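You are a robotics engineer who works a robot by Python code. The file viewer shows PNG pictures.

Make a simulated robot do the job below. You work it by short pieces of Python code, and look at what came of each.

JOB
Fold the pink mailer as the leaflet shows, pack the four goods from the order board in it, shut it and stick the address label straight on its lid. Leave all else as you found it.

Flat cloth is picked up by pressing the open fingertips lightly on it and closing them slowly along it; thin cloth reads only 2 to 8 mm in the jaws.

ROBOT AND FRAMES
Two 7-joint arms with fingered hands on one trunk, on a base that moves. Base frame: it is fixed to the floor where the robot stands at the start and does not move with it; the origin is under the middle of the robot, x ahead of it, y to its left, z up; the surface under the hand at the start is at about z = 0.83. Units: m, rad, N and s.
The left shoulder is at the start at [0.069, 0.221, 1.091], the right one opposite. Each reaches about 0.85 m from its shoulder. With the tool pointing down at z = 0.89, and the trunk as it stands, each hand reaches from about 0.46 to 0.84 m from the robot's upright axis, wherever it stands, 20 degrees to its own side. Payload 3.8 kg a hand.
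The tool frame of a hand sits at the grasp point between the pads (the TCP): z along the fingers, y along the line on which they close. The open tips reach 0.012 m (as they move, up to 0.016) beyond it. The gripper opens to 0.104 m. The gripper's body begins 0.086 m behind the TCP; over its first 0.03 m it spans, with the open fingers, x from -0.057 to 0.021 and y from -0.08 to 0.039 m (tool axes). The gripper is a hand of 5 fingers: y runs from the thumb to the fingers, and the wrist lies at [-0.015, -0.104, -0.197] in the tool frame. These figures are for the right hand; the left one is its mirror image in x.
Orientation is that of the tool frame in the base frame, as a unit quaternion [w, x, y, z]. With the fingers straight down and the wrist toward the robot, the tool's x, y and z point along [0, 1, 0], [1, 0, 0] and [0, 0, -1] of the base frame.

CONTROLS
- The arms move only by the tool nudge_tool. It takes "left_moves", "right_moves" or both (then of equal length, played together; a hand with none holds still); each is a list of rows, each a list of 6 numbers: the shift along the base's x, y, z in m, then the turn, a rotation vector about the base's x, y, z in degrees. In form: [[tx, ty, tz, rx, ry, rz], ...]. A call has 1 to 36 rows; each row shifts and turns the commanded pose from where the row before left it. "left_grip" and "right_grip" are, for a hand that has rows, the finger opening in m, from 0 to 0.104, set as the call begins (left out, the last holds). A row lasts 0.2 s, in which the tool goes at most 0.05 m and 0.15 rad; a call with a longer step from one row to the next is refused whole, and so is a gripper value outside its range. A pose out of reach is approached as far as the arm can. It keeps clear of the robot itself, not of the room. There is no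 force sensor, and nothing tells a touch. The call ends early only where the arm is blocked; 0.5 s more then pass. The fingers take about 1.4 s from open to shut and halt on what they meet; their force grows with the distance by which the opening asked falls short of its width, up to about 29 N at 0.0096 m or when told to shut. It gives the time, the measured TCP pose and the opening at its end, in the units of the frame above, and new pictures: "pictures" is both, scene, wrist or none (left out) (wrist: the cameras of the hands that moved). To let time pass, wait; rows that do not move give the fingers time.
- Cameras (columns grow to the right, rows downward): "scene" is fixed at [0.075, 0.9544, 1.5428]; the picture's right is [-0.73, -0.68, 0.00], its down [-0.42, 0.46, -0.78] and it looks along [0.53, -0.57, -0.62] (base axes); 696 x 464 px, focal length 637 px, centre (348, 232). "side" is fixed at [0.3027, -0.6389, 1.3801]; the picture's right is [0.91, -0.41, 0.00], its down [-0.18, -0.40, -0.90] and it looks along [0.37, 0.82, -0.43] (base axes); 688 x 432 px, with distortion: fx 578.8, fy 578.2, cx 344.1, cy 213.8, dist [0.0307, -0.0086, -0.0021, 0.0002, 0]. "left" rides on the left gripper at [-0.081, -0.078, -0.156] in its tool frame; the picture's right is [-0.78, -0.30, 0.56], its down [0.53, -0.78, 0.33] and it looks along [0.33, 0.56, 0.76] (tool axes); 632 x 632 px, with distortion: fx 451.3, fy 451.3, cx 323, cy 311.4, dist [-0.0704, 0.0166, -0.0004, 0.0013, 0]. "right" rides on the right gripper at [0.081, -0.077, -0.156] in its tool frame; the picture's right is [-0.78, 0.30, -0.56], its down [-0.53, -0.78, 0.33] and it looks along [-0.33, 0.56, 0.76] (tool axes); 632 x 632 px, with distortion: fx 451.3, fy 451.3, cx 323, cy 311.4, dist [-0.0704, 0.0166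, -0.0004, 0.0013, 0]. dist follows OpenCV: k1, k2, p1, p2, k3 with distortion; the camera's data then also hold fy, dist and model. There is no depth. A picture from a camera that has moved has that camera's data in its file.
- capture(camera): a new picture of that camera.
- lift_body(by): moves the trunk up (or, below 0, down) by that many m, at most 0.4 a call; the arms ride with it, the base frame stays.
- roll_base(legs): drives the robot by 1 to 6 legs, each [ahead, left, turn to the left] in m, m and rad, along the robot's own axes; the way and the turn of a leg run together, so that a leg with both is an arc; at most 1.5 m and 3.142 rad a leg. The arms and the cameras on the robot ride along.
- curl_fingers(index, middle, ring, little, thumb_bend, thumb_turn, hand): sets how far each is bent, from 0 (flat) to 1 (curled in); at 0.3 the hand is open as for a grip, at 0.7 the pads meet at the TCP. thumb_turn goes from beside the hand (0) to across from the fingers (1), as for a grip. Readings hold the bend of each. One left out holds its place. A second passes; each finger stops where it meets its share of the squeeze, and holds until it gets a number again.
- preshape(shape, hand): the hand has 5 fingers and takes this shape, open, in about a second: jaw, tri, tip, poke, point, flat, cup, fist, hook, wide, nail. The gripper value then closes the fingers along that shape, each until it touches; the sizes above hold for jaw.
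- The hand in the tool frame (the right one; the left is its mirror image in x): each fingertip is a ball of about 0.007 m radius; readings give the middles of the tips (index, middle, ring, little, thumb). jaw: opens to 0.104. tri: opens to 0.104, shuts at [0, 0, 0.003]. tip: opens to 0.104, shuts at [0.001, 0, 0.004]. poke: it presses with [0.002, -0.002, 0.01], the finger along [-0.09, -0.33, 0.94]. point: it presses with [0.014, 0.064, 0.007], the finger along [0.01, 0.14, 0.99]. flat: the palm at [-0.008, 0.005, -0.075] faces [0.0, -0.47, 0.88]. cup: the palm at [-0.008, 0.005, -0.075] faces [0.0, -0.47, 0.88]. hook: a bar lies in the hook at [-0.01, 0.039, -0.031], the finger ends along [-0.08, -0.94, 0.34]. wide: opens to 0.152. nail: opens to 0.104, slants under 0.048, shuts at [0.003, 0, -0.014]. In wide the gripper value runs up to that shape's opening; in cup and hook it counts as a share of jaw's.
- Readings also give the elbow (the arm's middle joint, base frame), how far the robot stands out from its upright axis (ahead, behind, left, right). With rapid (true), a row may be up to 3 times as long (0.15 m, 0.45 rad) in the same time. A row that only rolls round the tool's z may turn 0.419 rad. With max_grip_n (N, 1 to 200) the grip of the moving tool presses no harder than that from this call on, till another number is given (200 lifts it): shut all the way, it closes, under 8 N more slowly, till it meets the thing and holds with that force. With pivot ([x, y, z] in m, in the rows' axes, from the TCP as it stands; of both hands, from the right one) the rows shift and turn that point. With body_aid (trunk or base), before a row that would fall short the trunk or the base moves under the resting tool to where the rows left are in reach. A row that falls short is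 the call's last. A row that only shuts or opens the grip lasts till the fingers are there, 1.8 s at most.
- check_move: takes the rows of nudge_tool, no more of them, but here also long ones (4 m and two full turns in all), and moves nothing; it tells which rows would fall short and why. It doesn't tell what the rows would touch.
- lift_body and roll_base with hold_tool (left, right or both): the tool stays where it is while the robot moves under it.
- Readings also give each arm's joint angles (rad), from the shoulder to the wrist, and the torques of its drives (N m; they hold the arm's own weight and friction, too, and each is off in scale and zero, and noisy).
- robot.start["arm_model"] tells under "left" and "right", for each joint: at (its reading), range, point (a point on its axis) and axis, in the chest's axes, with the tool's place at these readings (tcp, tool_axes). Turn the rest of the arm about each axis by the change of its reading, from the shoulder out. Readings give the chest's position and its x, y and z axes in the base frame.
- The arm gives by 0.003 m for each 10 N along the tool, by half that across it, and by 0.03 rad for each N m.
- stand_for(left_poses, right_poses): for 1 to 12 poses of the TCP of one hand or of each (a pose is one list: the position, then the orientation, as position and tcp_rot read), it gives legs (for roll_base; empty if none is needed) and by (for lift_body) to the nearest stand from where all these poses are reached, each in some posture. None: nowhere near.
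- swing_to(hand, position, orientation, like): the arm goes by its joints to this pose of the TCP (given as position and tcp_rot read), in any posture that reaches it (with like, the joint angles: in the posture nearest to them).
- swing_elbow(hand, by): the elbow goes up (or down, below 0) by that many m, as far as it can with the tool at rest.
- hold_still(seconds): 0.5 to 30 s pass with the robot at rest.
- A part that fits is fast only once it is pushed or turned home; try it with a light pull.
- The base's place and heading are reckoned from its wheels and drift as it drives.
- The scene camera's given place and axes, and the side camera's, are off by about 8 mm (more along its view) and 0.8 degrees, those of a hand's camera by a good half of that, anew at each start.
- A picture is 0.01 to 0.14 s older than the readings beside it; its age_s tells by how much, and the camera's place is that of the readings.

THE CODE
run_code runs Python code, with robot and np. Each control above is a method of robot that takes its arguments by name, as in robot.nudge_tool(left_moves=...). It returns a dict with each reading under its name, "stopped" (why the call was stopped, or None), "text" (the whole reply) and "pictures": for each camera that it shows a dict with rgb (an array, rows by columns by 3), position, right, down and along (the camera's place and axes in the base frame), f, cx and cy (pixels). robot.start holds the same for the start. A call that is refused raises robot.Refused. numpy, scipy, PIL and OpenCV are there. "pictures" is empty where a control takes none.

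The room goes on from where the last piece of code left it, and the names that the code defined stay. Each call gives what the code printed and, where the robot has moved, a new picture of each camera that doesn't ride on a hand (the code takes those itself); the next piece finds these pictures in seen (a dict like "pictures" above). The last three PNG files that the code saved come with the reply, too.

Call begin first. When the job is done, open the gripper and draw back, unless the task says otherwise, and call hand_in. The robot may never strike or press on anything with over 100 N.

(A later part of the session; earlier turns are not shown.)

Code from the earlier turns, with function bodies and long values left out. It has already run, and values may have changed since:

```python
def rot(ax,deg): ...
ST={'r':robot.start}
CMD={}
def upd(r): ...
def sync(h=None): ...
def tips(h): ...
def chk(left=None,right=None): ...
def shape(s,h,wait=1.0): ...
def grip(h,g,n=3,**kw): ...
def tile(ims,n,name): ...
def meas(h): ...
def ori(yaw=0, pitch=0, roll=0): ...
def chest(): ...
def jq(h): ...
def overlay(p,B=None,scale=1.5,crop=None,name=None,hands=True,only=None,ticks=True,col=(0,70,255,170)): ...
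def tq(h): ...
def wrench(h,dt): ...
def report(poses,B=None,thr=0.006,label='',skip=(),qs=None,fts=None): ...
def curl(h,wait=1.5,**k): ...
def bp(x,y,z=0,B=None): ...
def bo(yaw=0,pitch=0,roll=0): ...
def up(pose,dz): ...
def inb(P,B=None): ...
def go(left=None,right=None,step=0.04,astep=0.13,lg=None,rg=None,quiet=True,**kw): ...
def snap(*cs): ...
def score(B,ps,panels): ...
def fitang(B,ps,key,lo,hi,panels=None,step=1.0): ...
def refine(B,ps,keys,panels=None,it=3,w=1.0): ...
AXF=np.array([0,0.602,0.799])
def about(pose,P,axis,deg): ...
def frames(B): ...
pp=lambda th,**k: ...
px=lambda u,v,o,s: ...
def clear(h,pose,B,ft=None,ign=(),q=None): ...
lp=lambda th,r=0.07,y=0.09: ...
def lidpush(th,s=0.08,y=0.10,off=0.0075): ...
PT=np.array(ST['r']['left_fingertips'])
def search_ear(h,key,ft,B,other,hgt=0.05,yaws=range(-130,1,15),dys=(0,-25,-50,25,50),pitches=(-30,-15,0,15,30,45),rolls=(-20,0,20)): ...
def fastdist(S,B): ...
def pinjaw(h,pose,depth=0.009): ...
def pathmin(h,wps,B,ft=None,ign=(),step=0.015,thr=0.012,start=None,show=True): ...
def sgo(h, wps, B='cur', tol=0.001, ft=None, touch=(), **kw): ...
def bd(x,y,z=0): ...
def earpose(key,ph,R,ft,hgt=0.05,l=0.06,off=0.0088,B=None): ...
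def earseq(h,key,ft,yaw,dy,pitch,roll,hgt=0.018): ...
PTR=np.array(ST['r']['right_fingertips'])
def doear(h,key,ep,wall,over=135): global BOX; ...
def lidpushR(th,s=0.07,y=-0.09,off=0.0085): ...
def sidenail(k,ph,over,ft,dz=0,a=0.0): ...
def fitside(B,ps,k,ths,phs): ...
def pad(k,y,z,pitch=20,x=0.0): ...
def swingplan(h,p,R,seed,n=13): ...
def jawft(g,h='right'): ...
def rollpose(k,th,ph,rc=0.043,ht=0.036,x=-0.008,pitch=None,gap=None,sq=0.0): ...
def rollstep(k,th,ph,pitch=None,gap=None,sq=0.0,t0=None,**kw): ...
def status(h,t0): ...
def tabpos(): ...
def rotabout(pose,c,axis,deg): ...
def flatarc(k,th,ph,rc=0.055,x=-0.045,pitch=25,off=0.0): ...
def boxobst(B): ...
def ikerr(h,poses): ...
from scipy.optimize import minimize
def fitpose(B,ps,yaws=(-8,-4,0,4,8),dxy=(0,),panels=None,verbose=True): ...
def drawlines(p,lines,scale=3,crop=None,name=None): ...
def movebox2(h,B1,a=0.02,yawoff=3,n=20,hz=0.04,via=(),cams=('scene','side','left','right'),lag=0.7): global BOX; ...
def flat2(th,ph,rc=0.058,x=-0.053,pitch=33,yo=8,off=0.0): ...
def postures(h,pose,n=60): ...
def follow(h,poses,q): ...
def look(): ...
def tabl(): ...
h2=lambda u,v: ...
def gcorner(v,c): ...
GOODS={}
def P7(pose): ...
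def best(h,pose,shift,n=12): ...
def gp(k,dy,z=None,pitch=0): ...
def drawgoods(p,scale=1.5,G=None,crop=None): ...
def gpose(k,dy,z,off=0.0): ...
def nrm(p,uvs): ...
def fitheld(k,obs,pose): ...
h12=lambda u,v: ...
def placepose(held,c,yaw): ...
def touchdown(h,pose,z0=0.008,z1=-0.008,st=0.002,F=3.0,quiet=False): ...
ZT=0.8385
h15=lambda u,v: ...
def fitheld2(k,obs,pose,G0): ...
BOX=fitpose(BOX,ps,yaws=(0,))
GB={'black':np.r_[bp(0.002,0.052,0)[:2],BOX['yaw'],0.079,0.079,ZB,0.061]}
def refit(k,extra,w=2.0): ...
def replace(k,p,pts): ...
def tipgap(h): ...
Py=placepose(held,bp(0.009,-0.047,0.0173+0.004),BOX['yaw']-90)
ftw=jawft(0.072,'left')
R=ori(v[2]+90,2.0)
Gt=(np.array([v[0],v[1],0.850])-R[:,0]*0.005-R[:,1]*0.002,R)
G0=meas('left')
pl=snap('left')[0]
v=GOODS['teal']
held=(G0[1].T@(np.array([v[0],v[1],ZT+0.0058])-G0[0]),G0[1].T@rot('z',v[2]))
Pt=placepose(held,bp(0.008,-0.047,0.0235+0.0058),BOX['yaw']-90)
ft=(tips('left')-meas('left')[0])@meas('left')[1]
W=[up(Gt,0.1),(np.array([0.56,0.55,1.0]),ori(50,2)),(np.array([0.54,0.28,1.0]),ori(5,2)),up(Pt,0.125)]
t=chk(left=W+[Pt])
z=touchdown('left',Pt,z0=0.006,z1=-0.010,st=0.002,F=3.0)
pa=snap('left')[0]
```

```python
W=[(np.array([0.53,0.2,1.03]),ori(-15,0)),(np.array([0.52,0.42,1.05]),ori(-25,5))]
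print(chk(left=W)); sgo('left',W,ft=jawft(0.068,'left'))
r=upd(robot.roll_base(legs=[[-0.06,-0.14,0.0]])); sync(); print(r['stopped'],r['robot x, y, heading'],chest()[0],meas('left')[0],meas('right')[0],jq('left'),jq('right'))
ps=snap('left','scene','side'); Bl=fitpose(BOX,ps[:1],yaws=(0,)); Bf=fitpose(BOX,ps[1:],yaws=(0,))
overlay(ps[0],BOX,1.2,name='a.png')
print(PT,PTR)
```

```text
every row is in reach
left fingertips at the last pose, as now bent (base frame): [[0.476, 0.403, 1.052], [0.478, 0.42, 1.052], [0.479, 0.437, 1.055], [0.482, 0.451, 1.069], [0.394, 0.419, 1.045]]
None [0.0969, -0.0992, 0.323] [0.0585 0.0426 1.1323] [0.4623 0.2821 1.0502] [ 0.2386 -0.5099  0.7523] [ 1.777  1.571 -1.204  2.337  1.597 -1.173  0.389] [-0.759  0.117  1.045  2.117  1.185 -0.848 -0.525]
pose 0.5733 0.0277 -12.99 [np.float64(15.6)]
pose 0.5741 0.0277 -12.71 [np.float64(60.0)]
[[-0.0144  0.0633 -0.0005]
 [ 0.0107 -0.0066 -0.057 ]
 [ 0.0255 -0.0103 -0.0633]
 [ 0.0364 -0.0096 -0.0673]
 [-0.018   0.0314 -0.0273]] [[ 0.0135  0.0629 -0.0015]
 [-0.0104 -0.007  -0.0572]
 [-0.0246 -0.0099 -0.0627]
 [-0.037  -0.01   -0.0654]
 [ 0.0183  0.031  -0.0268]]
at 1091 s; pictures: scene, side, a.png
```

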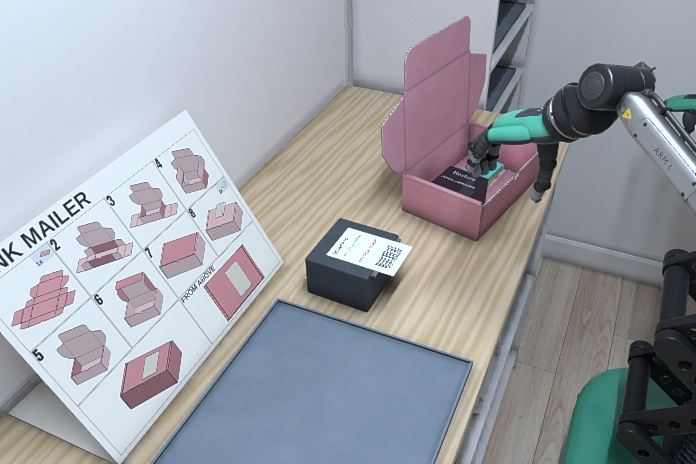

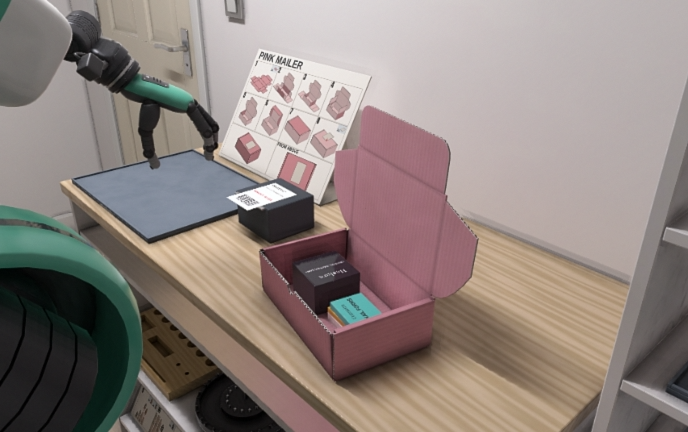

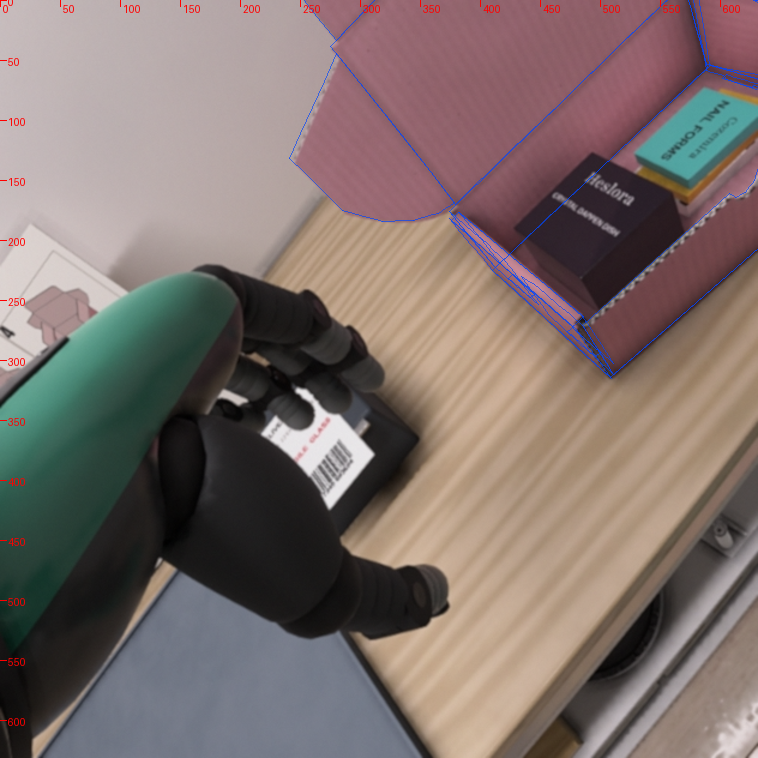

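```python
def fori(az,el,roll): return bo(az,90-el)@rot('z',roll)
def wingpose(k,th,az,el,roll,d=0.06,r=0.05,off=0.0,lid=None,ft=None):
    sg=1 if k=='l' else -1; B=dict(BOX,**{'w'+k:th})
    if lid is not None: B['lid']=lid
    ft=(PT if k=='l' else PTR) if ft is None else ft
    F=frames(B); f=F['w'+k]; P=f.P(d,r,-0.009-off); R=fori(-sg*az,el,-sg*roll)
    return (P-R@ft[0],R),B
THS=[0,20,45,70,90,115,140]
res={}
for k,h,ft in(('r','right',PTR),('l','left',PT)):
    out=[]
    for az0 in (92,100,108):
      for az1 in (55,75):
        for el in (20,35,50):
          for roll in (0,30,60,90):
            m=(1,); poses=[]
            for th in THS:
                az=az0+(az1-az0)*th/140; pose,B=wingpose(k,th,az,el,roll,r=0.052-0.008*th/140); poses.append(pose)
                c=clear(h,pose,B,ft,ign=[('w'+k,('indextip',))])
                c={a:(v[0]+(0.012 if (a=='w'+k and v[1]=='index') else 0),v[1]) for a,v in c.items()}
                kk=min(c,key=lambda a:c[a][0])
                if c[kk][0]<m[0]: m=(round(float(c[kk][0]),4),kk,str(c[kk][1]),th)
            out.append((m,az0,az1,el,roll,poses))
    out.sort(key=lambda o:-o[0][0]); res[k]=out
    for m,az0,az1,el,roll,poses in out[:14]:
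        pp=[(mm,q) for mm,q in postures(h,poses[0],10) if q[5]<0]
        print(k,m,az0,az1,el,roll,[(round(float(mm),2),)+tuple(float(x) for x in follow(h,poses,q)[:2]) for mm,q in pp[:2]])
```

```text
r (0.0163, 'wr', 'index', 0) 108 55 20 90 [(0.52, 0.0, 0.07), (0.43, 0.0, 0.03)]
r (0.0163, 'wr', 'index', 0) 108 75 20 90 [(0.7, 0.0, 0.15), (0.3, 0.0, 0.06)]
r (0.0159, 'wr', 'index', 0) 108 55 35 90 [(0.68, 0.0, 0.05), (0.68, 0.0, 0.05)]
r (0.0159, 'wr', 'index', 0) 108 75 35 90 [(0.55, 0.0, 0.11), (0.06, 0.028, 0.03)]
r (0.0155, 'wr', 'index', 0) 108 55 50 90 [(0.3, 0.0, 0.09), (0.19, 0.133, 0.03)]
r (0.0155, 'wr', 'index', 0) 108 75 50 90 [(0.6, 0.0, 0.13)]
r (0.0154, 'wr', 'index', 0) 100 55 20 90 [(0.61, 0.0, 0.07), (0.61, 0.0, 0.04)]
r (0.0154, 'wr', 'index', 0) 100 75 20 90 [(0.61, 0.0, 0.14), (0.44, 0.001, 0.03)]
r (0.0154, 'wr', 'index', 0) 108 55 50 60 [(0.8, 0.0, 0.09)]
r (0.0154, 'wr', 'index', 0) 108 75 50 60 [(0.59, 0.0, 0.2), (0.28, 0.002, 0.03)]
r (0.0152, 'wr', 'index', 0) 100 55 35 60 [(0.7, 0.0, 0.12), (0.3, 0.016, 0.03)]
r (0.0152, 'wr', 'index', 0) 100 55 35 90 [(0.54, 0.0, 0.04), (0.54, 0.0, 0.04)]
r (0.0152, 'wr', 'index', 0) 100 75 35 60 [(0.83, 0.0, 0.25), (0.42, 0.0, 0.05)]
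r (0.0152, 'wr', 'index', 0) 100 75 35 90 [(0.54, 0.0, 0.11), (0.31, 0.0, 0.11)]
l (0.0158, 'wl', 'index', 0) 108 55 20 90 [(0.57, 0.0, 0.34), (0.28, 0.0, 0.22)]
l (0.0158, 'wl', 'index', 0) 108 75 20 90 [(0.48, 0.0, 0.54), (0.43, 0.0, 0.4)]
l (0.0156, 'wl', 'index', 0) 108 55 35 60 []
l (0.0156, 'wl', 'index', 0) 108 75 35 60 []
l (0.0155, 'wl', 'index', 0) 108 55 35 90 [(0.68, 0.0, 0.32)]
l (0.0155, 'wl', 'index', 0) 108 75 35 90 [(0.67, 0.0, 0.49), (0.06, 0.014, 0.03)]
l (0.0152, 'wl', 'index', 0) 108 55 50 30 []
l (0.0152, 'wl', 'index', 0) 108 55 50 60 []
l (0.0152, 'wl', 'index', 0) 108 75 50 30 []
l (0.0152, 'wl', 'index', 0) 108 75 50 60 []
l (0.0151, 'wl', 'index', 0) 108 55 50 90 [(0.73, 0.0, 0.36), (0.06, 0.198, 0.03)]
l (0.0151, 'wl', 'index', 0) 108 75 50 90 [(0.34, 0.0, 0.25), (0.16, 0.128, 0.03)]
l (0.0149, 'wl', 'index', 0) 100 55 20 90 [(0.52, 0.0, 0.34), (0.16, 0.0, 0.08)]
l (0.0149, 'wl', 'index', 0) 100 75 20 90 [(0.09, 0.0, 0.05), (0.04, 0.0, 0.04)]
at 1091 s; pictures: none, as the robot has not moved
```

```python
shape('point','right',0.5)
pR,RR=meas('right'); PTR2=(tips('right')-pR)@RR; print(np.round(PTR2,4))
grip('left',0.024,4)
PINK=(bp(0.0,0.043,0.061+0.011),bo(-40,0))
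W=[(np.array([0.5,0.18,1.03]),bo(-30,0)),up(PINK,0.07),up(PINK,0.01)]
ftl=jawft(0.024,'left'); t=chk(left=W+[up(PINK,-0.012)]); print(t); pathmin('left',W,BOX,ftl,thr=0.05)
def wseq(k,ths,az0=100,az1=82,el=35,roll=78,d=0.06,r0=0.052):
    return [wingpose(k,th,az0+(az1-az0)*max(th,0)/90,el,roll,d=d,r=r0-0.008*max(th,0)/90) for th in ths]
S=wseq('r',[0,15,30,45,60,75,90]); pre=wingpose('r',0,100,35,78,r=0.052,off=0.012)[0]; pre0=(pre[0]+bd(0,-0.04,0.01),pre[1])
WR=[(np.array([0.36,-0.5,0.95]),ori(10,20)),(np.array([0.5,-0.36,1.0]),bo(60,45)@rot('z',40)),pre0,pre]
print(chk(right=WR+[s[0] for s in S])); pathmin('right',WR,BOX,PTR,thr=0.05)
```

```text
[[ 0.014   0.063  -0.0002]
 [-0.0089 -0.0074 -0.0567]
 [-0.0254 -0.0101 -0.0631]
 [-0.0372 -0.0093 -0.066 ]
 [ 0.0174  0.0312 -0.0264]]
every row is in reach
left fingertips at the last pose, as now bent (base frame): [[0.616, 0.082, 0.892], [0.626, 0.096, 0.893], [0.636, 0.11, 0.897], [0.647, 0.121, 0.909], [0.588, 0.109, 0.893]]
left 22 steps; {'lid': '31 ring @21', 'tuck': '37 palm @17', 'back': '38 littletip @21'}
every row is in reach
right fingertips at the last pose, as now bent (base frame): [[0.666, -0.062, 0.974], [0.599, -0.127, 0.976], [0.599, -0.141, 0.966], [0.601, -0.152, 0.959], [0.633, -0.085, 0.986]]
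Traceback (most recent call last):
  File "code164", line 12, in <module>
    print(chk(right=WR+[s[0] for s in S])); pathmin('right',WR,BOX,PTR,thr=0.05)
                                            ~~~~~~~^^^^^^^^^^^^^^^^^^^^^^^^^^^^^
  File "code63", line 7, in pathmin
    o='left' if h=='right' else 'right'; So,No=world_sph(o,meas(o),jq(o))
                                               ~~~~~~~~~^^^^^^^^^^^^^^^^^
  File "code23", line 24, in world_sph
    S,N=hand_sph(h,ft); S=S.copy(); S[:,:3]=pose[0]+S[:,:3]@pose[1].T
        ~~~~~~~~^^^^^^
  File "code33", line 8, in hand_sph
    add([np.r_[WR,0.052]],'wrist'); add(seg(WR+AXF*0.035,WR+AXF*0.065,0.036,2),'flange')
         ~~~~~^^^^^^^^^^
ValueError: setting an array element with a sequence. The requested array has an inhomogeneous shape after 3 dimensions. The detected shape was (4, 2, 3) + inhomogeneous part.
at 1095 s; pictures: scene, side
```

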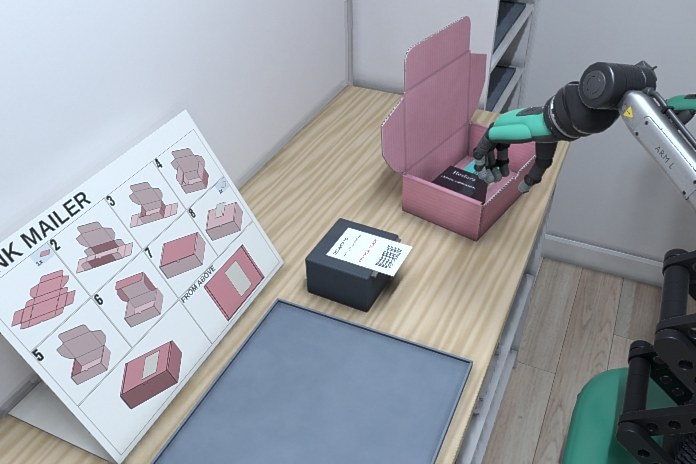

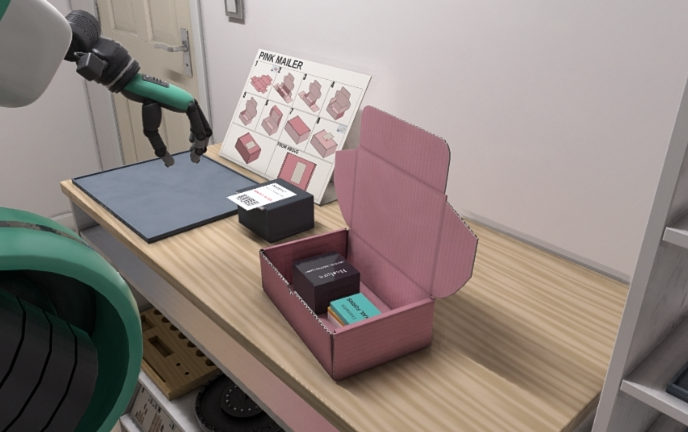

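```python
WAYR=WR; WR=np.array([-0.015,-0.104,-0.197])
print(AXF)
pathmin('right',WAYR,BOX,PTR,thr=0.05)
```

```text
[0.    0.602 0.799]
right 45 steps; {'shelf': '8 palm @41', 'wr': '5 thumbtip @44', 'lid': '49 indextip @44'}
at 1095 s; pictures: none, as the robot has not moved
```

```python
for az0,el,roll in [(100,35,78),(100,50,65),(95,50,65),(100,55,55),(92,45,70)]:
    pre=wingpose('r',0,az0,el,roll,r=0.052,off=0.008)[0]; pre0=(pre[0]+bd(0,-0.032,0.0),pre[1]); pre1=(pre0[0]+bd(-0.06,-0.005,0.01),pre[1])
    WAY=[(np.array([0.36,-0.5,0.95]),ori(10,20)),(pre1[0]+bd(-0.06,-0.04,0.02),bo(75,90-el)@rot('z',roll*0.7)),pre1,pre0,pre]
    S=wseq('r',[0,15,30,45,60,75,90],az0=az0,el=el,roll=roll)
    print(az0,el,roll,chk(right=WAY+[s[0] for s in S]).split('\n')[0][:150]); pathmin('right',WAY,BOX,PTR,thr=0.04)
```

```text
100 35 78 every row is in reach
right 49 steps; {'wr': '7 thumbtip @48', 'shelf': '16 palm @45'}
100 50 65 every row is in reach
right 48 steps; {'wr': '7 thumbtip @47', 'shelf': '8 palm @44'}
95 50 65 every row is in reach
right 49 steps; {'wr': '7 thumbtip @48', 'shelf': '13 palm @45'}
100 55 55 every row is in reach
right 48 steps; {'wr': '9 thumbtip @47', 'shelf': '-0 palm @44'}
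92 45 70 every row is in reach
right 49 steps; {'wr': '7 thumbtip @48', 'shelf': '21 palm @45'}
at 1095 s; pictures: scene, side
```

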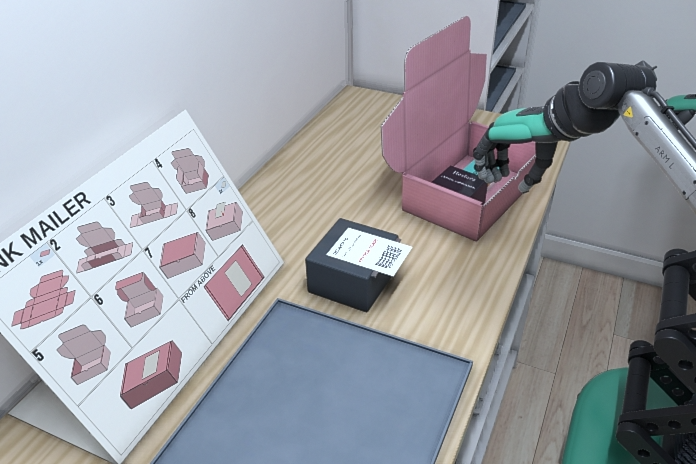

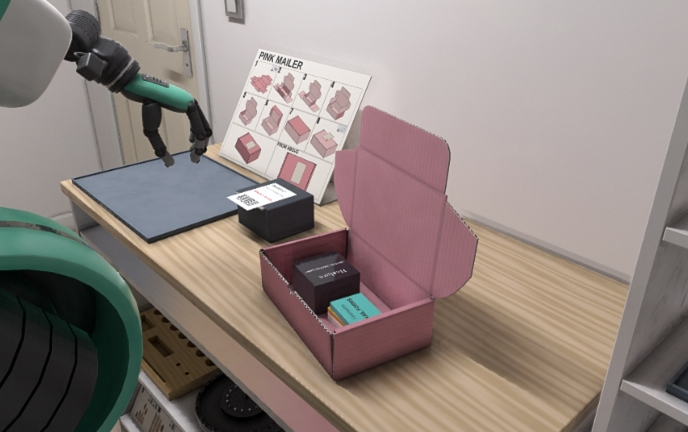

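```python
print(ST['r']['right_bend'])
PTR3=curl('right',1.0,thumb_bend=1.0); print(np.round(PTR3,4),ST['r']['right_bend'])
az0,el,roll=93,35,85
pre=wingpose('r',0,az0,el,roll,r=0.052,off=0.008)[0]; pre0=(pre[0]+bd(0,-0.030,0.0),pre[1]); pre1=(pre0[0]+bd(-0.06,-0.005,0.01),pre[1])
WAY=[(np.array([0.36,-0.5,0.95]),ori(10,20)),(pre1[0]+bd(-0.06,-0.04,0.02),bo(75,90-el)@rot('z',roll*0.7)),pre1,pre0,pre]
SW=wseq('r',[0,15,30,45,60,75,90],az0=az0,el=el,roll=roll)
print(chk(right=WAY+[s[0] for s in SW]).split('\n')[0][:150]); pathmin('right',WAY,BOX,PTR3,thr=0.04)
for pose,B in SW: report({'right':pose,'left':PINK},B,fts={'right':PTR3,'left':ftl},thr=0.012)
sgo('left',W,ft=ftl,step=0.03)
z=touchdown('left',PINK,z0=0.006,z1=-0.02,st=0.003,F=12); print(inb(tips('left'))[:,2]-0.007)
```

```text
[0.29, 1.0, 1.0, 1.0, 0.98, 0.87]
[[ 0.014   0.063  -0.0002]
 [-0.0089 -0.0074 -0.0567]
 [-0.0254 -0.0101 -0.0631]
 [-0.0372 -0.01   -0.066 ]
 [ 0.0159  0.0349 -0.0328]] [0.29, 1.0, 1.0, 1.0, 1.0, 0.88]
every row is in reach
right 49 steps; {'wr': '7 thumbtip @48', 'shelf': '36 palm @46'}
 R/wr:index 2,indextip 2 | L-R 181 (index,indextip)
 R/wr:index 3,indextip 2 | L-R 175 (index,indextip)
 R/wr:index 4,indextip 1,thumbtip 11 | L-R 167 (index,indextip)
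 R/wr:index 5,indextip 1 | L-R 158 (index,indextip)
 R/wr:index 5,indextip 1 | L-R 147 (index,indextip)
 R/wr:index 6,indextip 1 | L-R 136 (index,indextip)
 R/wr:index 6,indextip 1 | L-R 124 (index,indextip)
left at [0.5838 0.0695 0.9011] err mm [ 0.7 -0.3  5.9] rot err [ 0.2 -0.2  0.1] gap 0.0238
left at [0.5842 0.0693 0.9004] err mm [ 1.1 -0.4  8.2] rot err [ 0.2 -0.2  0.1] gap 0.0254
left at [0.5843 0.0697 0.9004] err mm [ 1.3 -0.  11.2] rot err [-0.1 -0.2 -0. ] gap 0.0248
[(3, 0.8, np.float64(0.5)), (0, 0.7, np.float64(1.0)), (-3, 0.4, np.float64(1.5)), (-6, -0.5, np.float64(2.3)), (-9, 3.4, np.float64(3.0)), (-12, 6.6, np.float64(5.9)), (-15, 10.6, np.float64(8.2)), (-18, 14.5, np.float64(11.2))]
[0.054  0.0546 0.0578 0.0707 0.0552]
at 1105 s; pictures: scene, side
```

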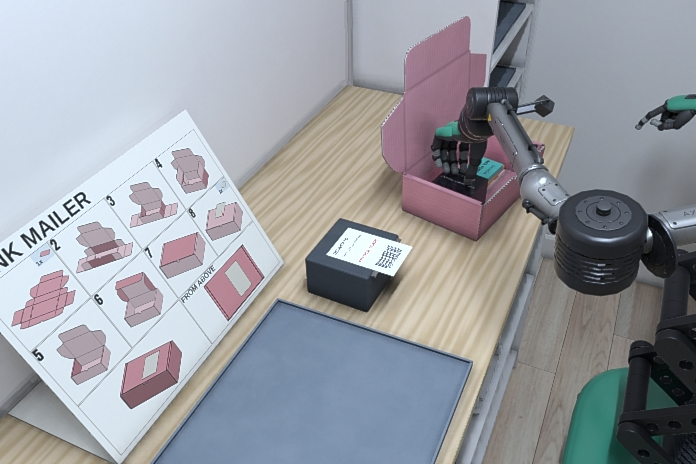

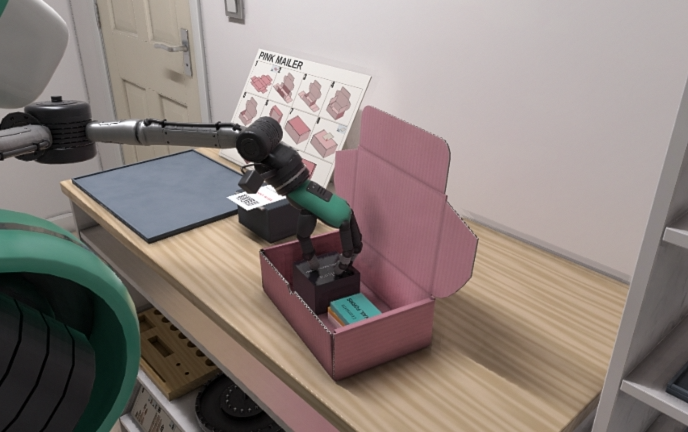

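```python
sgo('right',WAY[:3],ft=PTR3); sgo('right',WAY[3:],ft=PTR3,step=0.015)
ps=snap('right','side','scene'); BOX=refine(BOX,ps,['back','lid','wr'])
ims=[overlay(ps[0],BOX,1.0)]
SW=wseq('r',[0,15,30,45,60,75,90],az0=az0,el=el,roll=roll)
t0=tq('right'); go(right=[s[0] for s in SW[:4]],step=0.006); print(np.round(wrench('right',tq('right')-t0),1))
ps=snap('right','side','scene','left'); B=fitang(BOX,ps,'lid',-5,35,panels=['lid','tuck','wl']); B=fitang(B,ps,'wr',0,90)
ims+=[overlay(p,B,1.0) for p in ps[:3]]; tile(ims,2,'a.png')
```

```text
{'back': 84.3591, 'lid': 1.9909, 'wr': -0.5455}
[ 2.8 -1.8  1.9]
lid = 16.0 score 12.84 next [(29.0, 4.46)]
wr = 16.0 score 2.82 next [(21.0, 2.17)]
at 1114 s; pictures: scene, side, a.png
```

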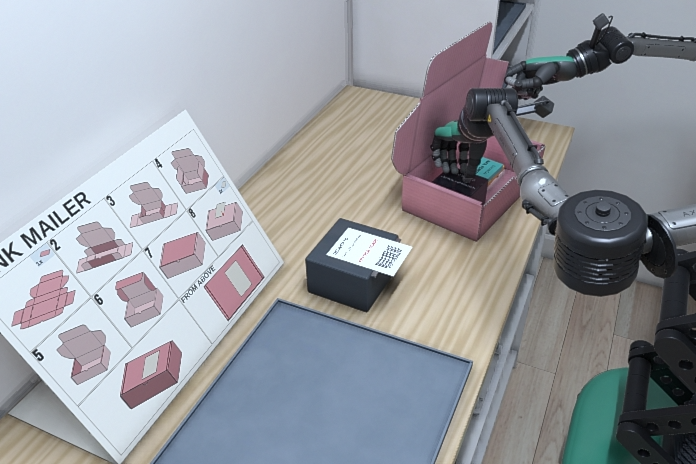

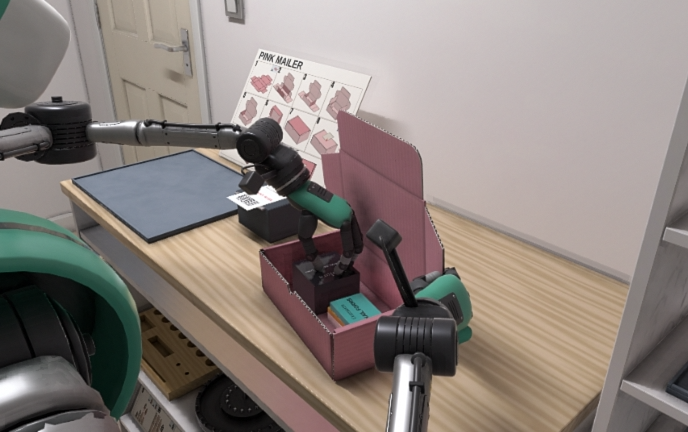

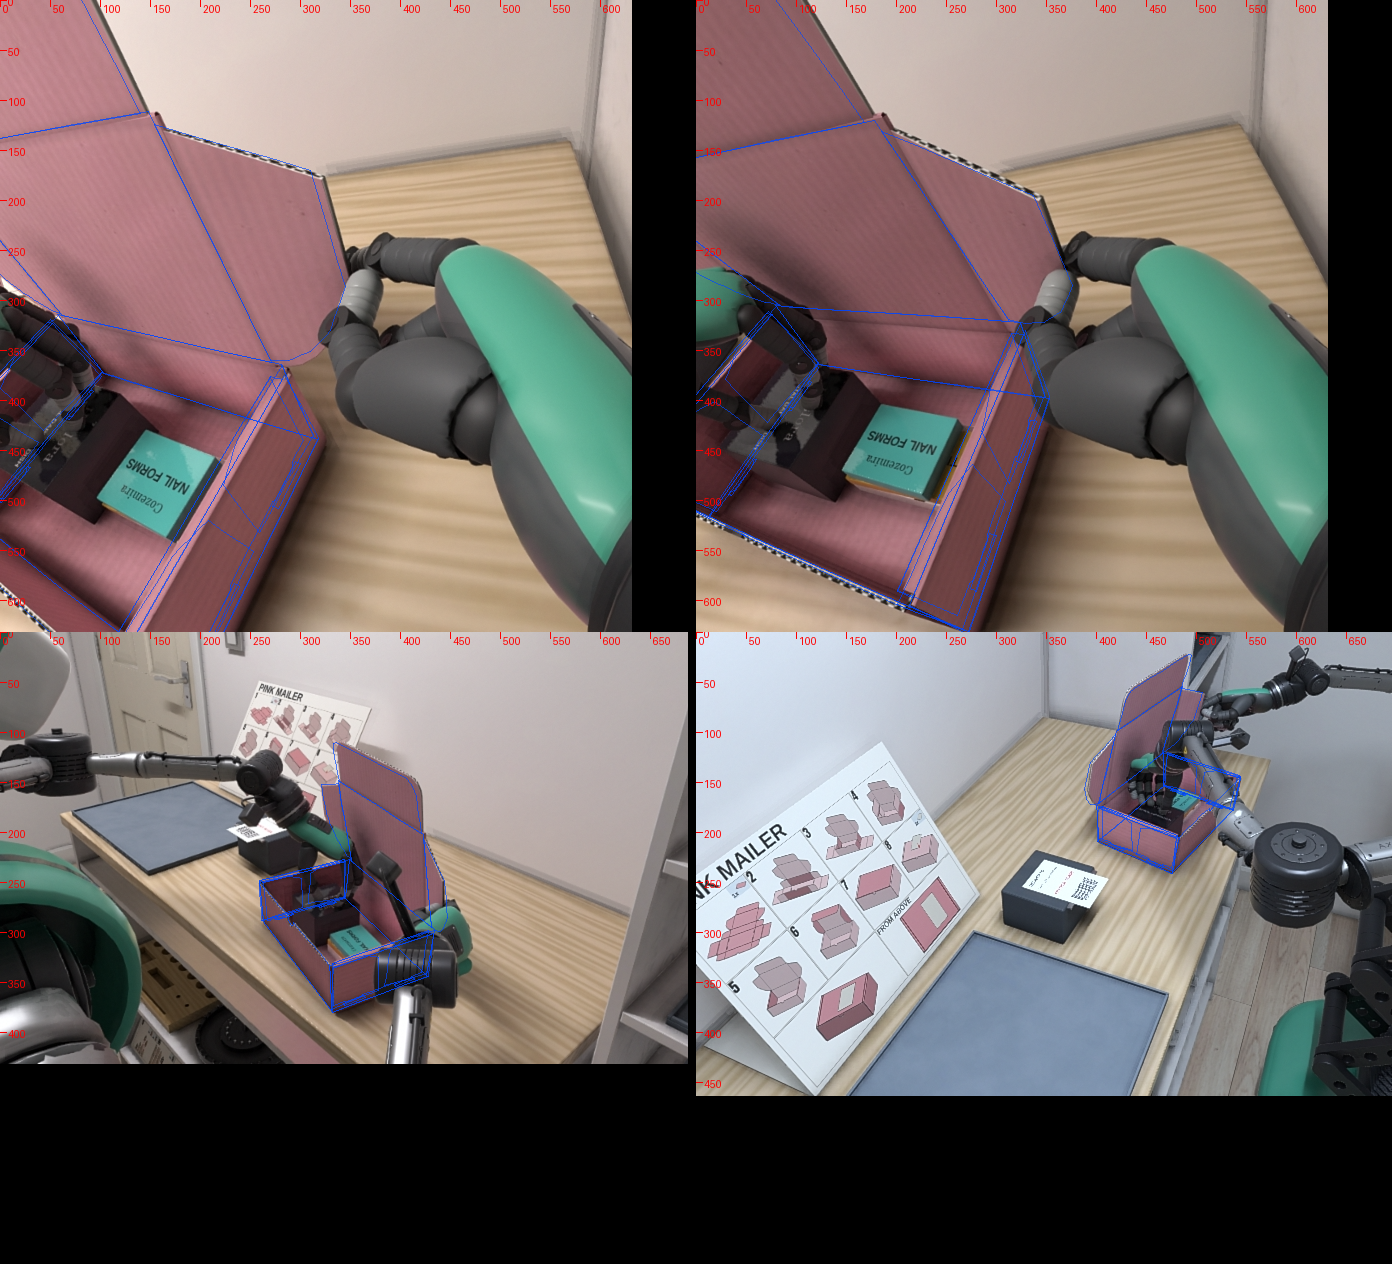

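```python
def fitlid(B,ps,keys=('back','lid','wr'),span=None,panels=('back','lid','tuck','wl','wr'),starts=None):
    keys=list(keys); best=None
    for st in (starts or [{}]):
        B0=dict(B,**st); v0=np.array([B0[k] for k in keys],float)
        f=lambda v:-score(dict(B0,**dict(zip(keys,v))),ps,list(panels))
        r=minimize(f,v0,method='Nelder-Mead',options=dict(initial_simplex=np.vstack([v0,v0+3*np.eye(len(keys))]),xatol=0.2,fatol=0.01,maxfev=200))
        if best is None or r.fun<best[0]: best=(r.fun,dict(B0,**dict(zip(keys,map(float,r.x)))))
    print({k:round(best[1][k],1) for k in keys},round(-best[0],1)); return best[1]
def onpanel(B,k,P):
    f=frames(B)[k]; v=np.array(P)-f.o; return np.round([v@f.a,v@f.d,v@f.n],4)
B=fitlid(B,ps,starts=[{},{'back':88,'lid':11},{'back':88,'lid':11,'wr':25}])
print(onpanel(B,'wr',tips('right')[0]),onpanel(B,'wr',tips('right')[4]))
```

```text
{'back': 88.4, 'lid': 10.3, 'wr': 15.1} 20.2
[ 0.062   0.0417 -0.0046] [0.0843 0.0727 0.0146]
at 1114 s; pictures: none, as the robot has not moved
```

```python
def wing2(k,th,lid,back=88,r=0.044,d=0.062,az=None,el=35,roll=85,off=-0.002):
    global BOX
    old=BOX; BOX=dict(BOX,back=back)
    try: return wingpose(k,th,93-11*th/90 if az is None else az,el,roll,d=d,r=r,lid=lid,off=off)
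    finally: BOX=old
go(right=[wing2('r',30,14)[0],wing2('r',45,15)[0],wing2('r',58,12)[0]],step=0.005); print(np.round(wrench('right',tq('right')-t0),1))
ps=snap('right','side','scene','left'); B=fitlid(B,ps,starts=[{'lid':14,'wr':50},{'lid':18,'wr':40},{'lid':10,'wr':58}])
print(onpanel(B,'wr',tips('right')[0]))
tile([overlay(p,B,1.0) for p in (ps[0],ps[3])],2,'a.png')
```

```text
[ 2.2 -6.1  4.3]
{'back': 92.6, 'lid': 8.3, 'wr': 51.9} 21.7
[ 0.059   0.0359 -0.0138]
at 1116 s; pictures: scene, side, a.png
```

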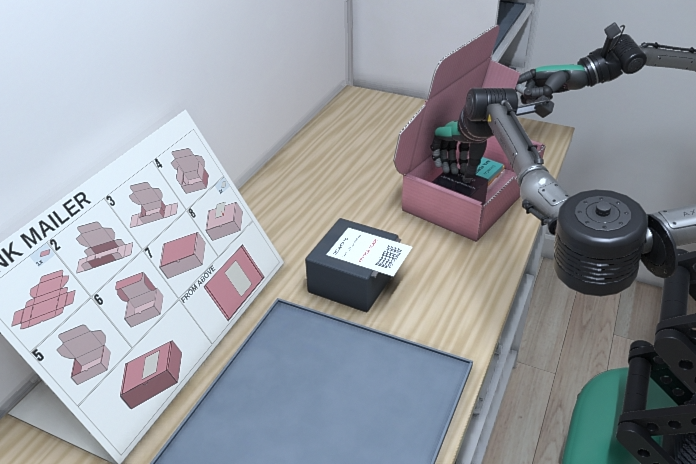

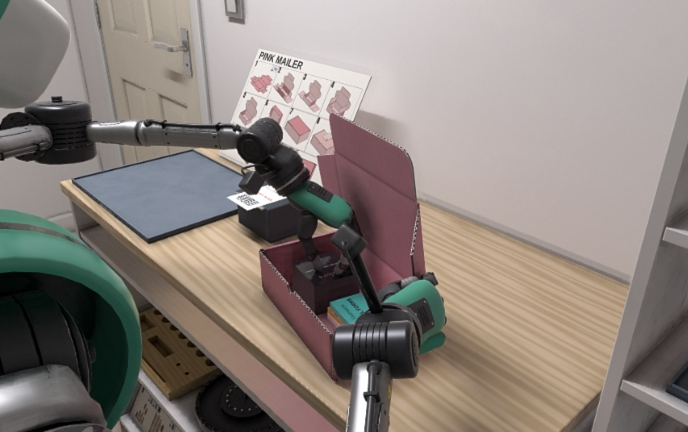

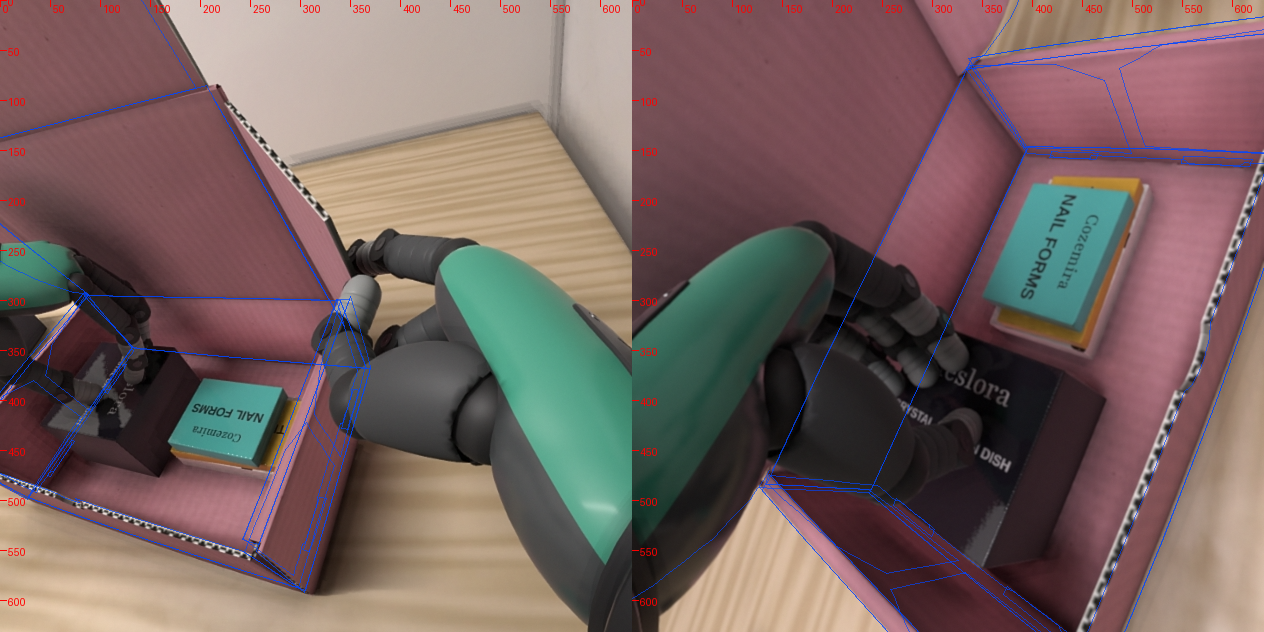

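```python
go(right=[wing2('r',70,9,r=0.042)[0],wing2('r',82,6,r=0.041)[0],wing2('r',92,4,r=0.04)[0]],step=0.005); print(np.round(wrench('right',tq('right')-t0),1))
ps=snap('right','side','scene','left'); B=fitlid(B,ps,starts=[{'back':88,'lid':5,'wr':70},{'back':88,'lid':8,'wr':80},{'back':86,'lid':4,'wr':88}])
print(onpanel(B,'wr',tips('right')[0]))
tile([overlay(p,B,1.0) for p in ps],2,'a.png')
```

```text
[ -3.1 -11.1   3.5]
{'back': 89.2, 'lid': 5.1, 'wr': 85.7} 18.9
[ 0.0612  0.035  -0.0077]
at 1118 s; pictures: scene, side, a.png
```

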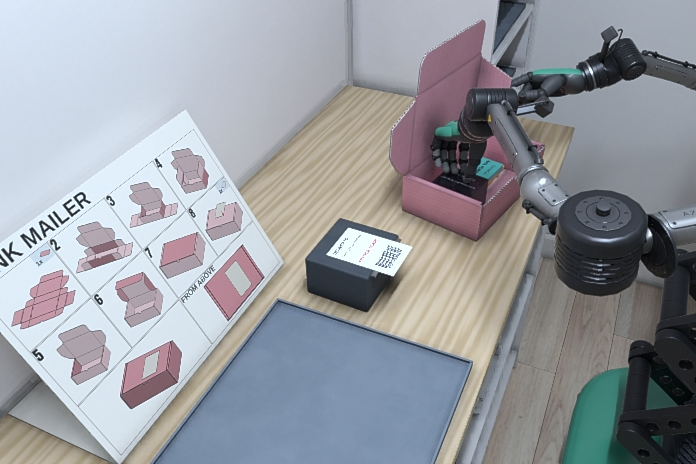

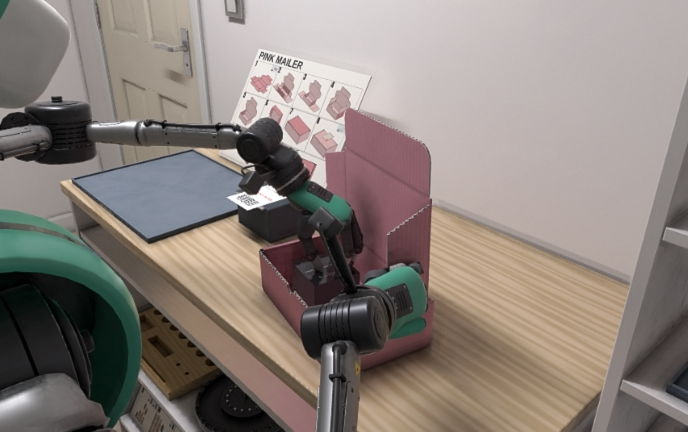

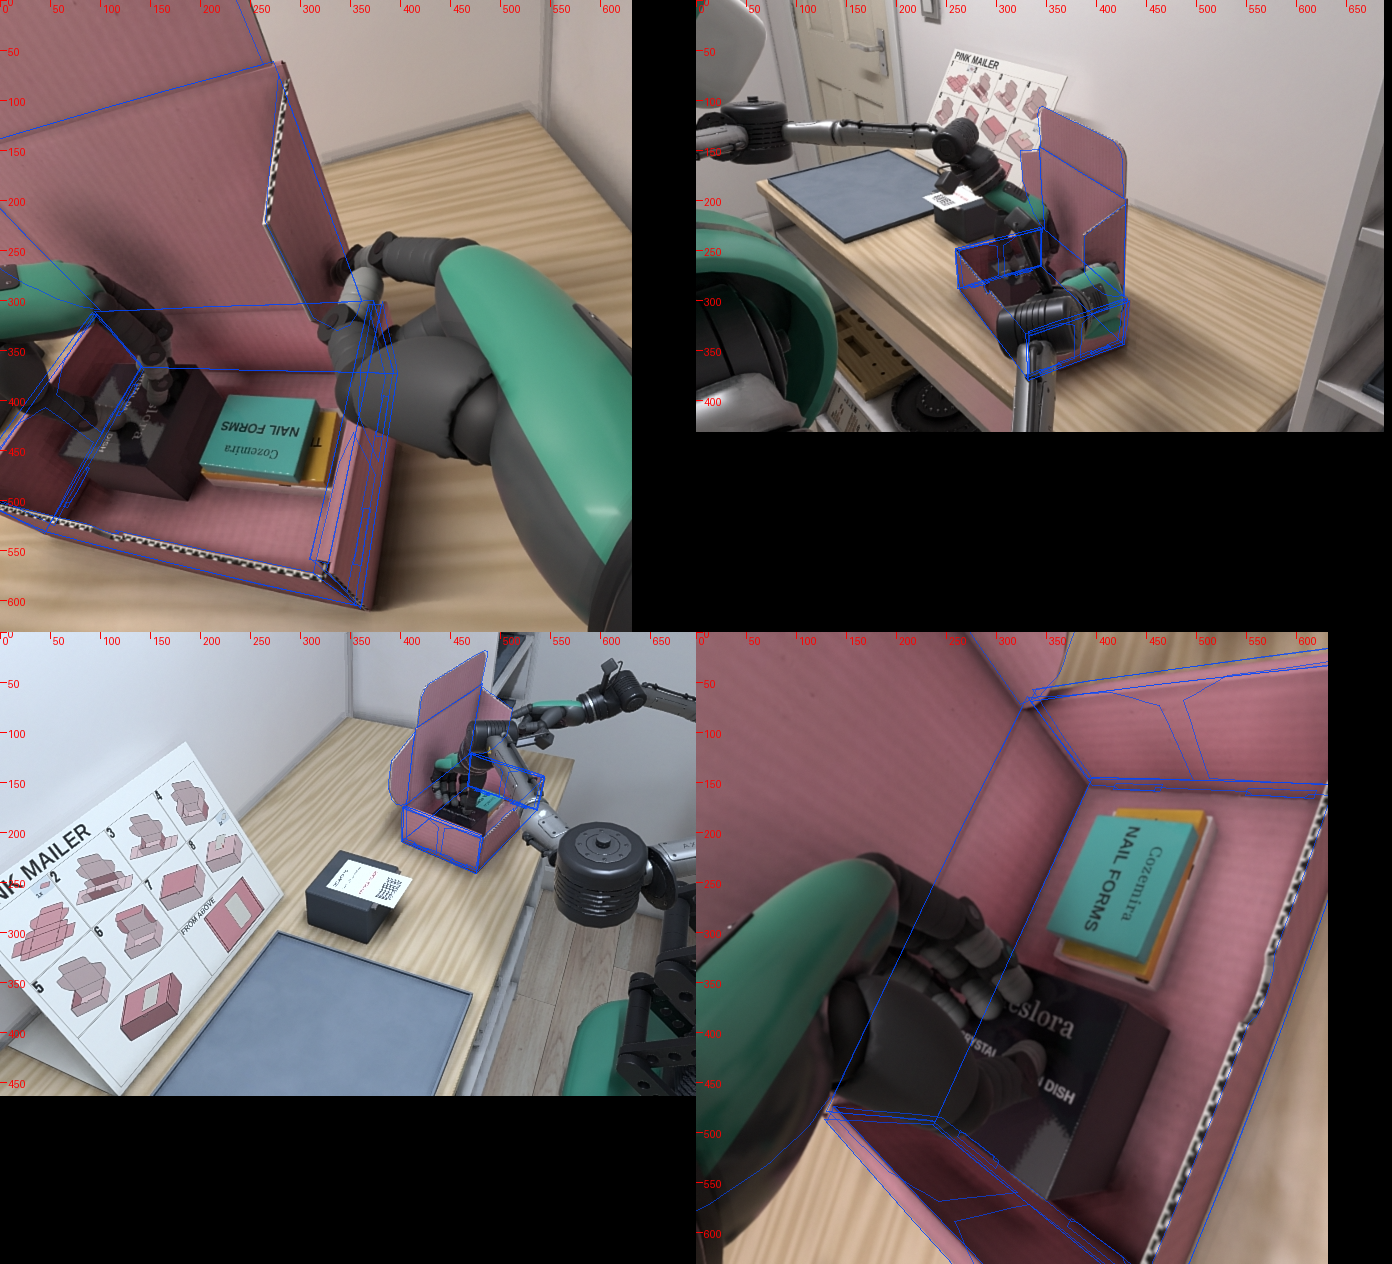

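```python
go(right=[wing2('r',101,3,r=0.039)[0]],step=0.004); print(np.round(wrench('right',tq('right')-t0),1))
ps=snap('right','side','scene'); B=fitlid(B,ps,starts=[{'wr':95}])
go(right=[wing2('r',85,3,r=0.04)[0],wing2('r',70,3,r=0.042)[0],wing2('r',55,3,r=0.044)[0],wing2('r',45,3,r=0.046,off=0.012)[0]],step=0.008)
ps=snap('right','side','scene','left'); B=fitlid(B,ps,starts=[{'back':87,'lid':3,'wr':55},{'back':87,'lid':5,'wr':62},{'back':86,'lid':4,'wr':48}])
BOX=fitpose(B,ps,yaws=(0,))
tile([overlay(p,BOX,1.0) for p in ps[:2]],2,'a.png')
```

```text
[ -2.4 -11.7   2.7]
{'back': 89.3, 'lid': 3.5, 'wr': 97.4} 18.3
{'back': 91.9, 'lid': 0.2, 'wr': 58.5} 19.3
pose 0.5747 0.0280 -12.89 [np.float64(64.7)]
at 1121 s; pictures: scene, side, a.png
```

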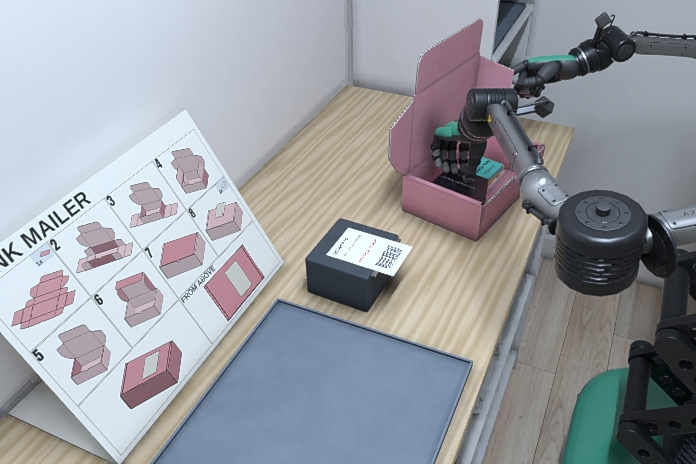

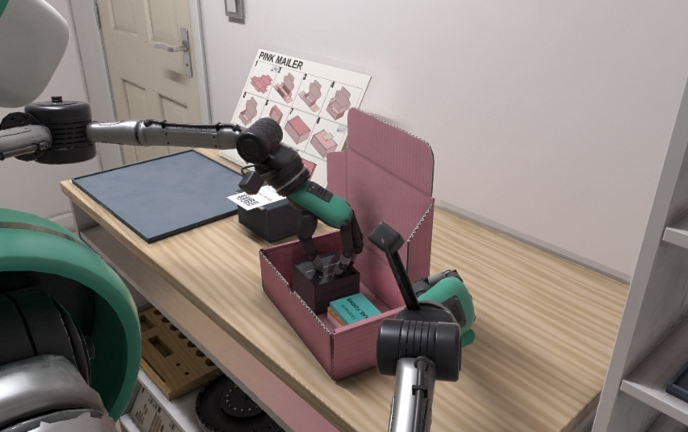

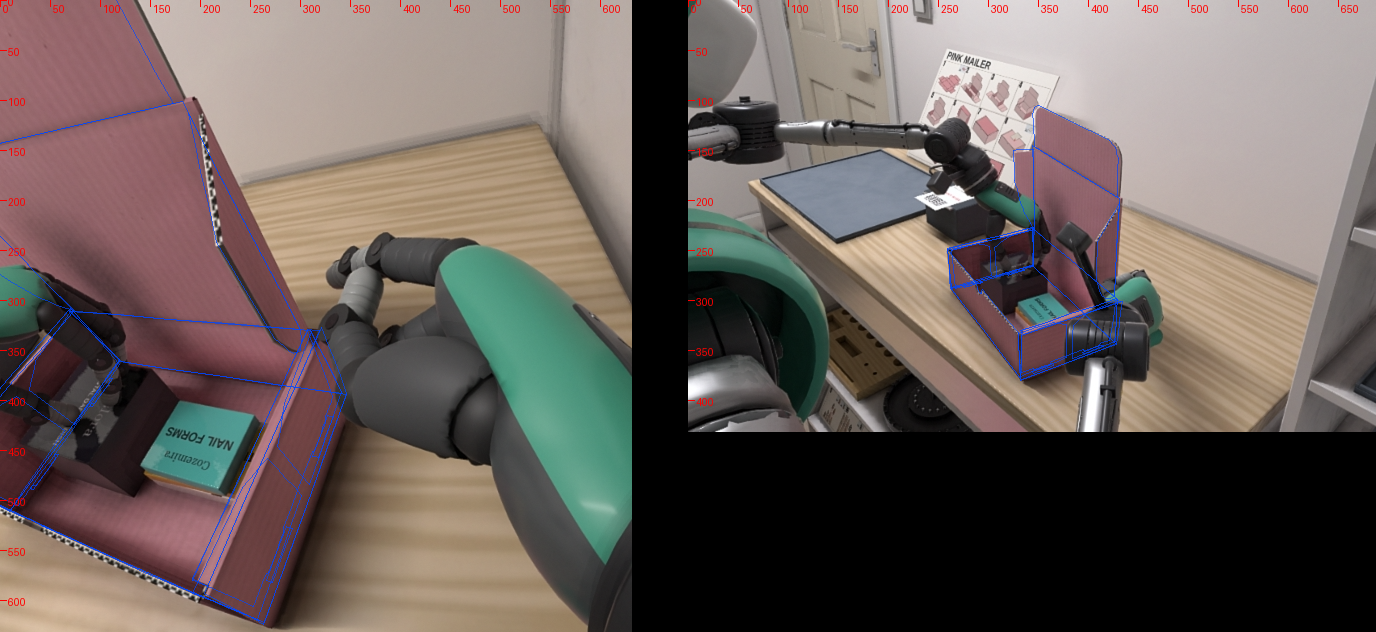

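```python
BOX=dict(BOX,back=89,lid=3)
go(left=[up(PINK,0.004)],step=0.005); 
W=[up(PINK,0.09),(np.array([0.53,0.27,1.04]),bo(-55,25))]; print(chk(left=W)); sgo('left',W,ft=ftl)
p,R=CMD['right']; W=[(p+bd(-0.05,-0.03,0.02),R),(np.array([0.49,-0.2,1.03]),bo(50,10))]; print(chk(right=W)); sgo('right',W,ft=PTR3)
shape('jaw','right',0.3); grip('right',0.02,4); shape('point','left',0.3); PTL3=curl('left',1.0,thumb_bend=1.0); print(np.round(PTL3,4))
PINT=(bp(0.005,-0.042,0.035+0.011),bo(40,0)); ftr=jawft(0.02)
W=[up(PINT,0.11),up(PINT,0.01)]; print(chk(right=W+[up(PINT,-0.015)])); pathmin('right',W,BOX,ftr,thr=0.04)
sgo('right',W,ft=ftr,step=0.03)
z=touchdown('right',PINT,z0=0.008,z1=-0.024,st=0.003,F=12); print(inb(tips('right')))
print(jq('left'),jq('right'))
```

```text
every row is in reach
left fingertips at the last pose, as now bent (base frame): [[0.499, 0.253, 1.046], [0.512, 0.264, 1.046], [0.524, 0.276, 1.05], [0.534, 0.288, 1.061], [0.48, 0.284, 1.03]]
every row is in reach
right fingertips at the last pose, as now bent (base frame): [[0.623, -0.129, 1.039], [0.597, -0.206, 1.084], [0.608, -0.219, 1.089], [0.618, -0.226, 1.093], [0.602, -0.154, 1.068]]
Traceback (most recent call last):
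  File "code173", line 6, in <module>
    shape('jaw','right',0.3); grip('right',0.02,4); shape('point','left',0.3); PTL3=curl('left',1.0,thumb_bend=1.0); print(np.round(PTL3,4))
    ~~~~~^^^^^^^^^^^^^^^^^^^
  File "code8", line 4, in shape
    if wait: r=upd(robot.hold_still(seconds=wait))
                   ~~~~~~~~~~~~~~~~^^^^^^^^^^^^^^
Refused: 0.3 is not a number from 0.5 to 30
at 1130 s; pictures: scene, side
```

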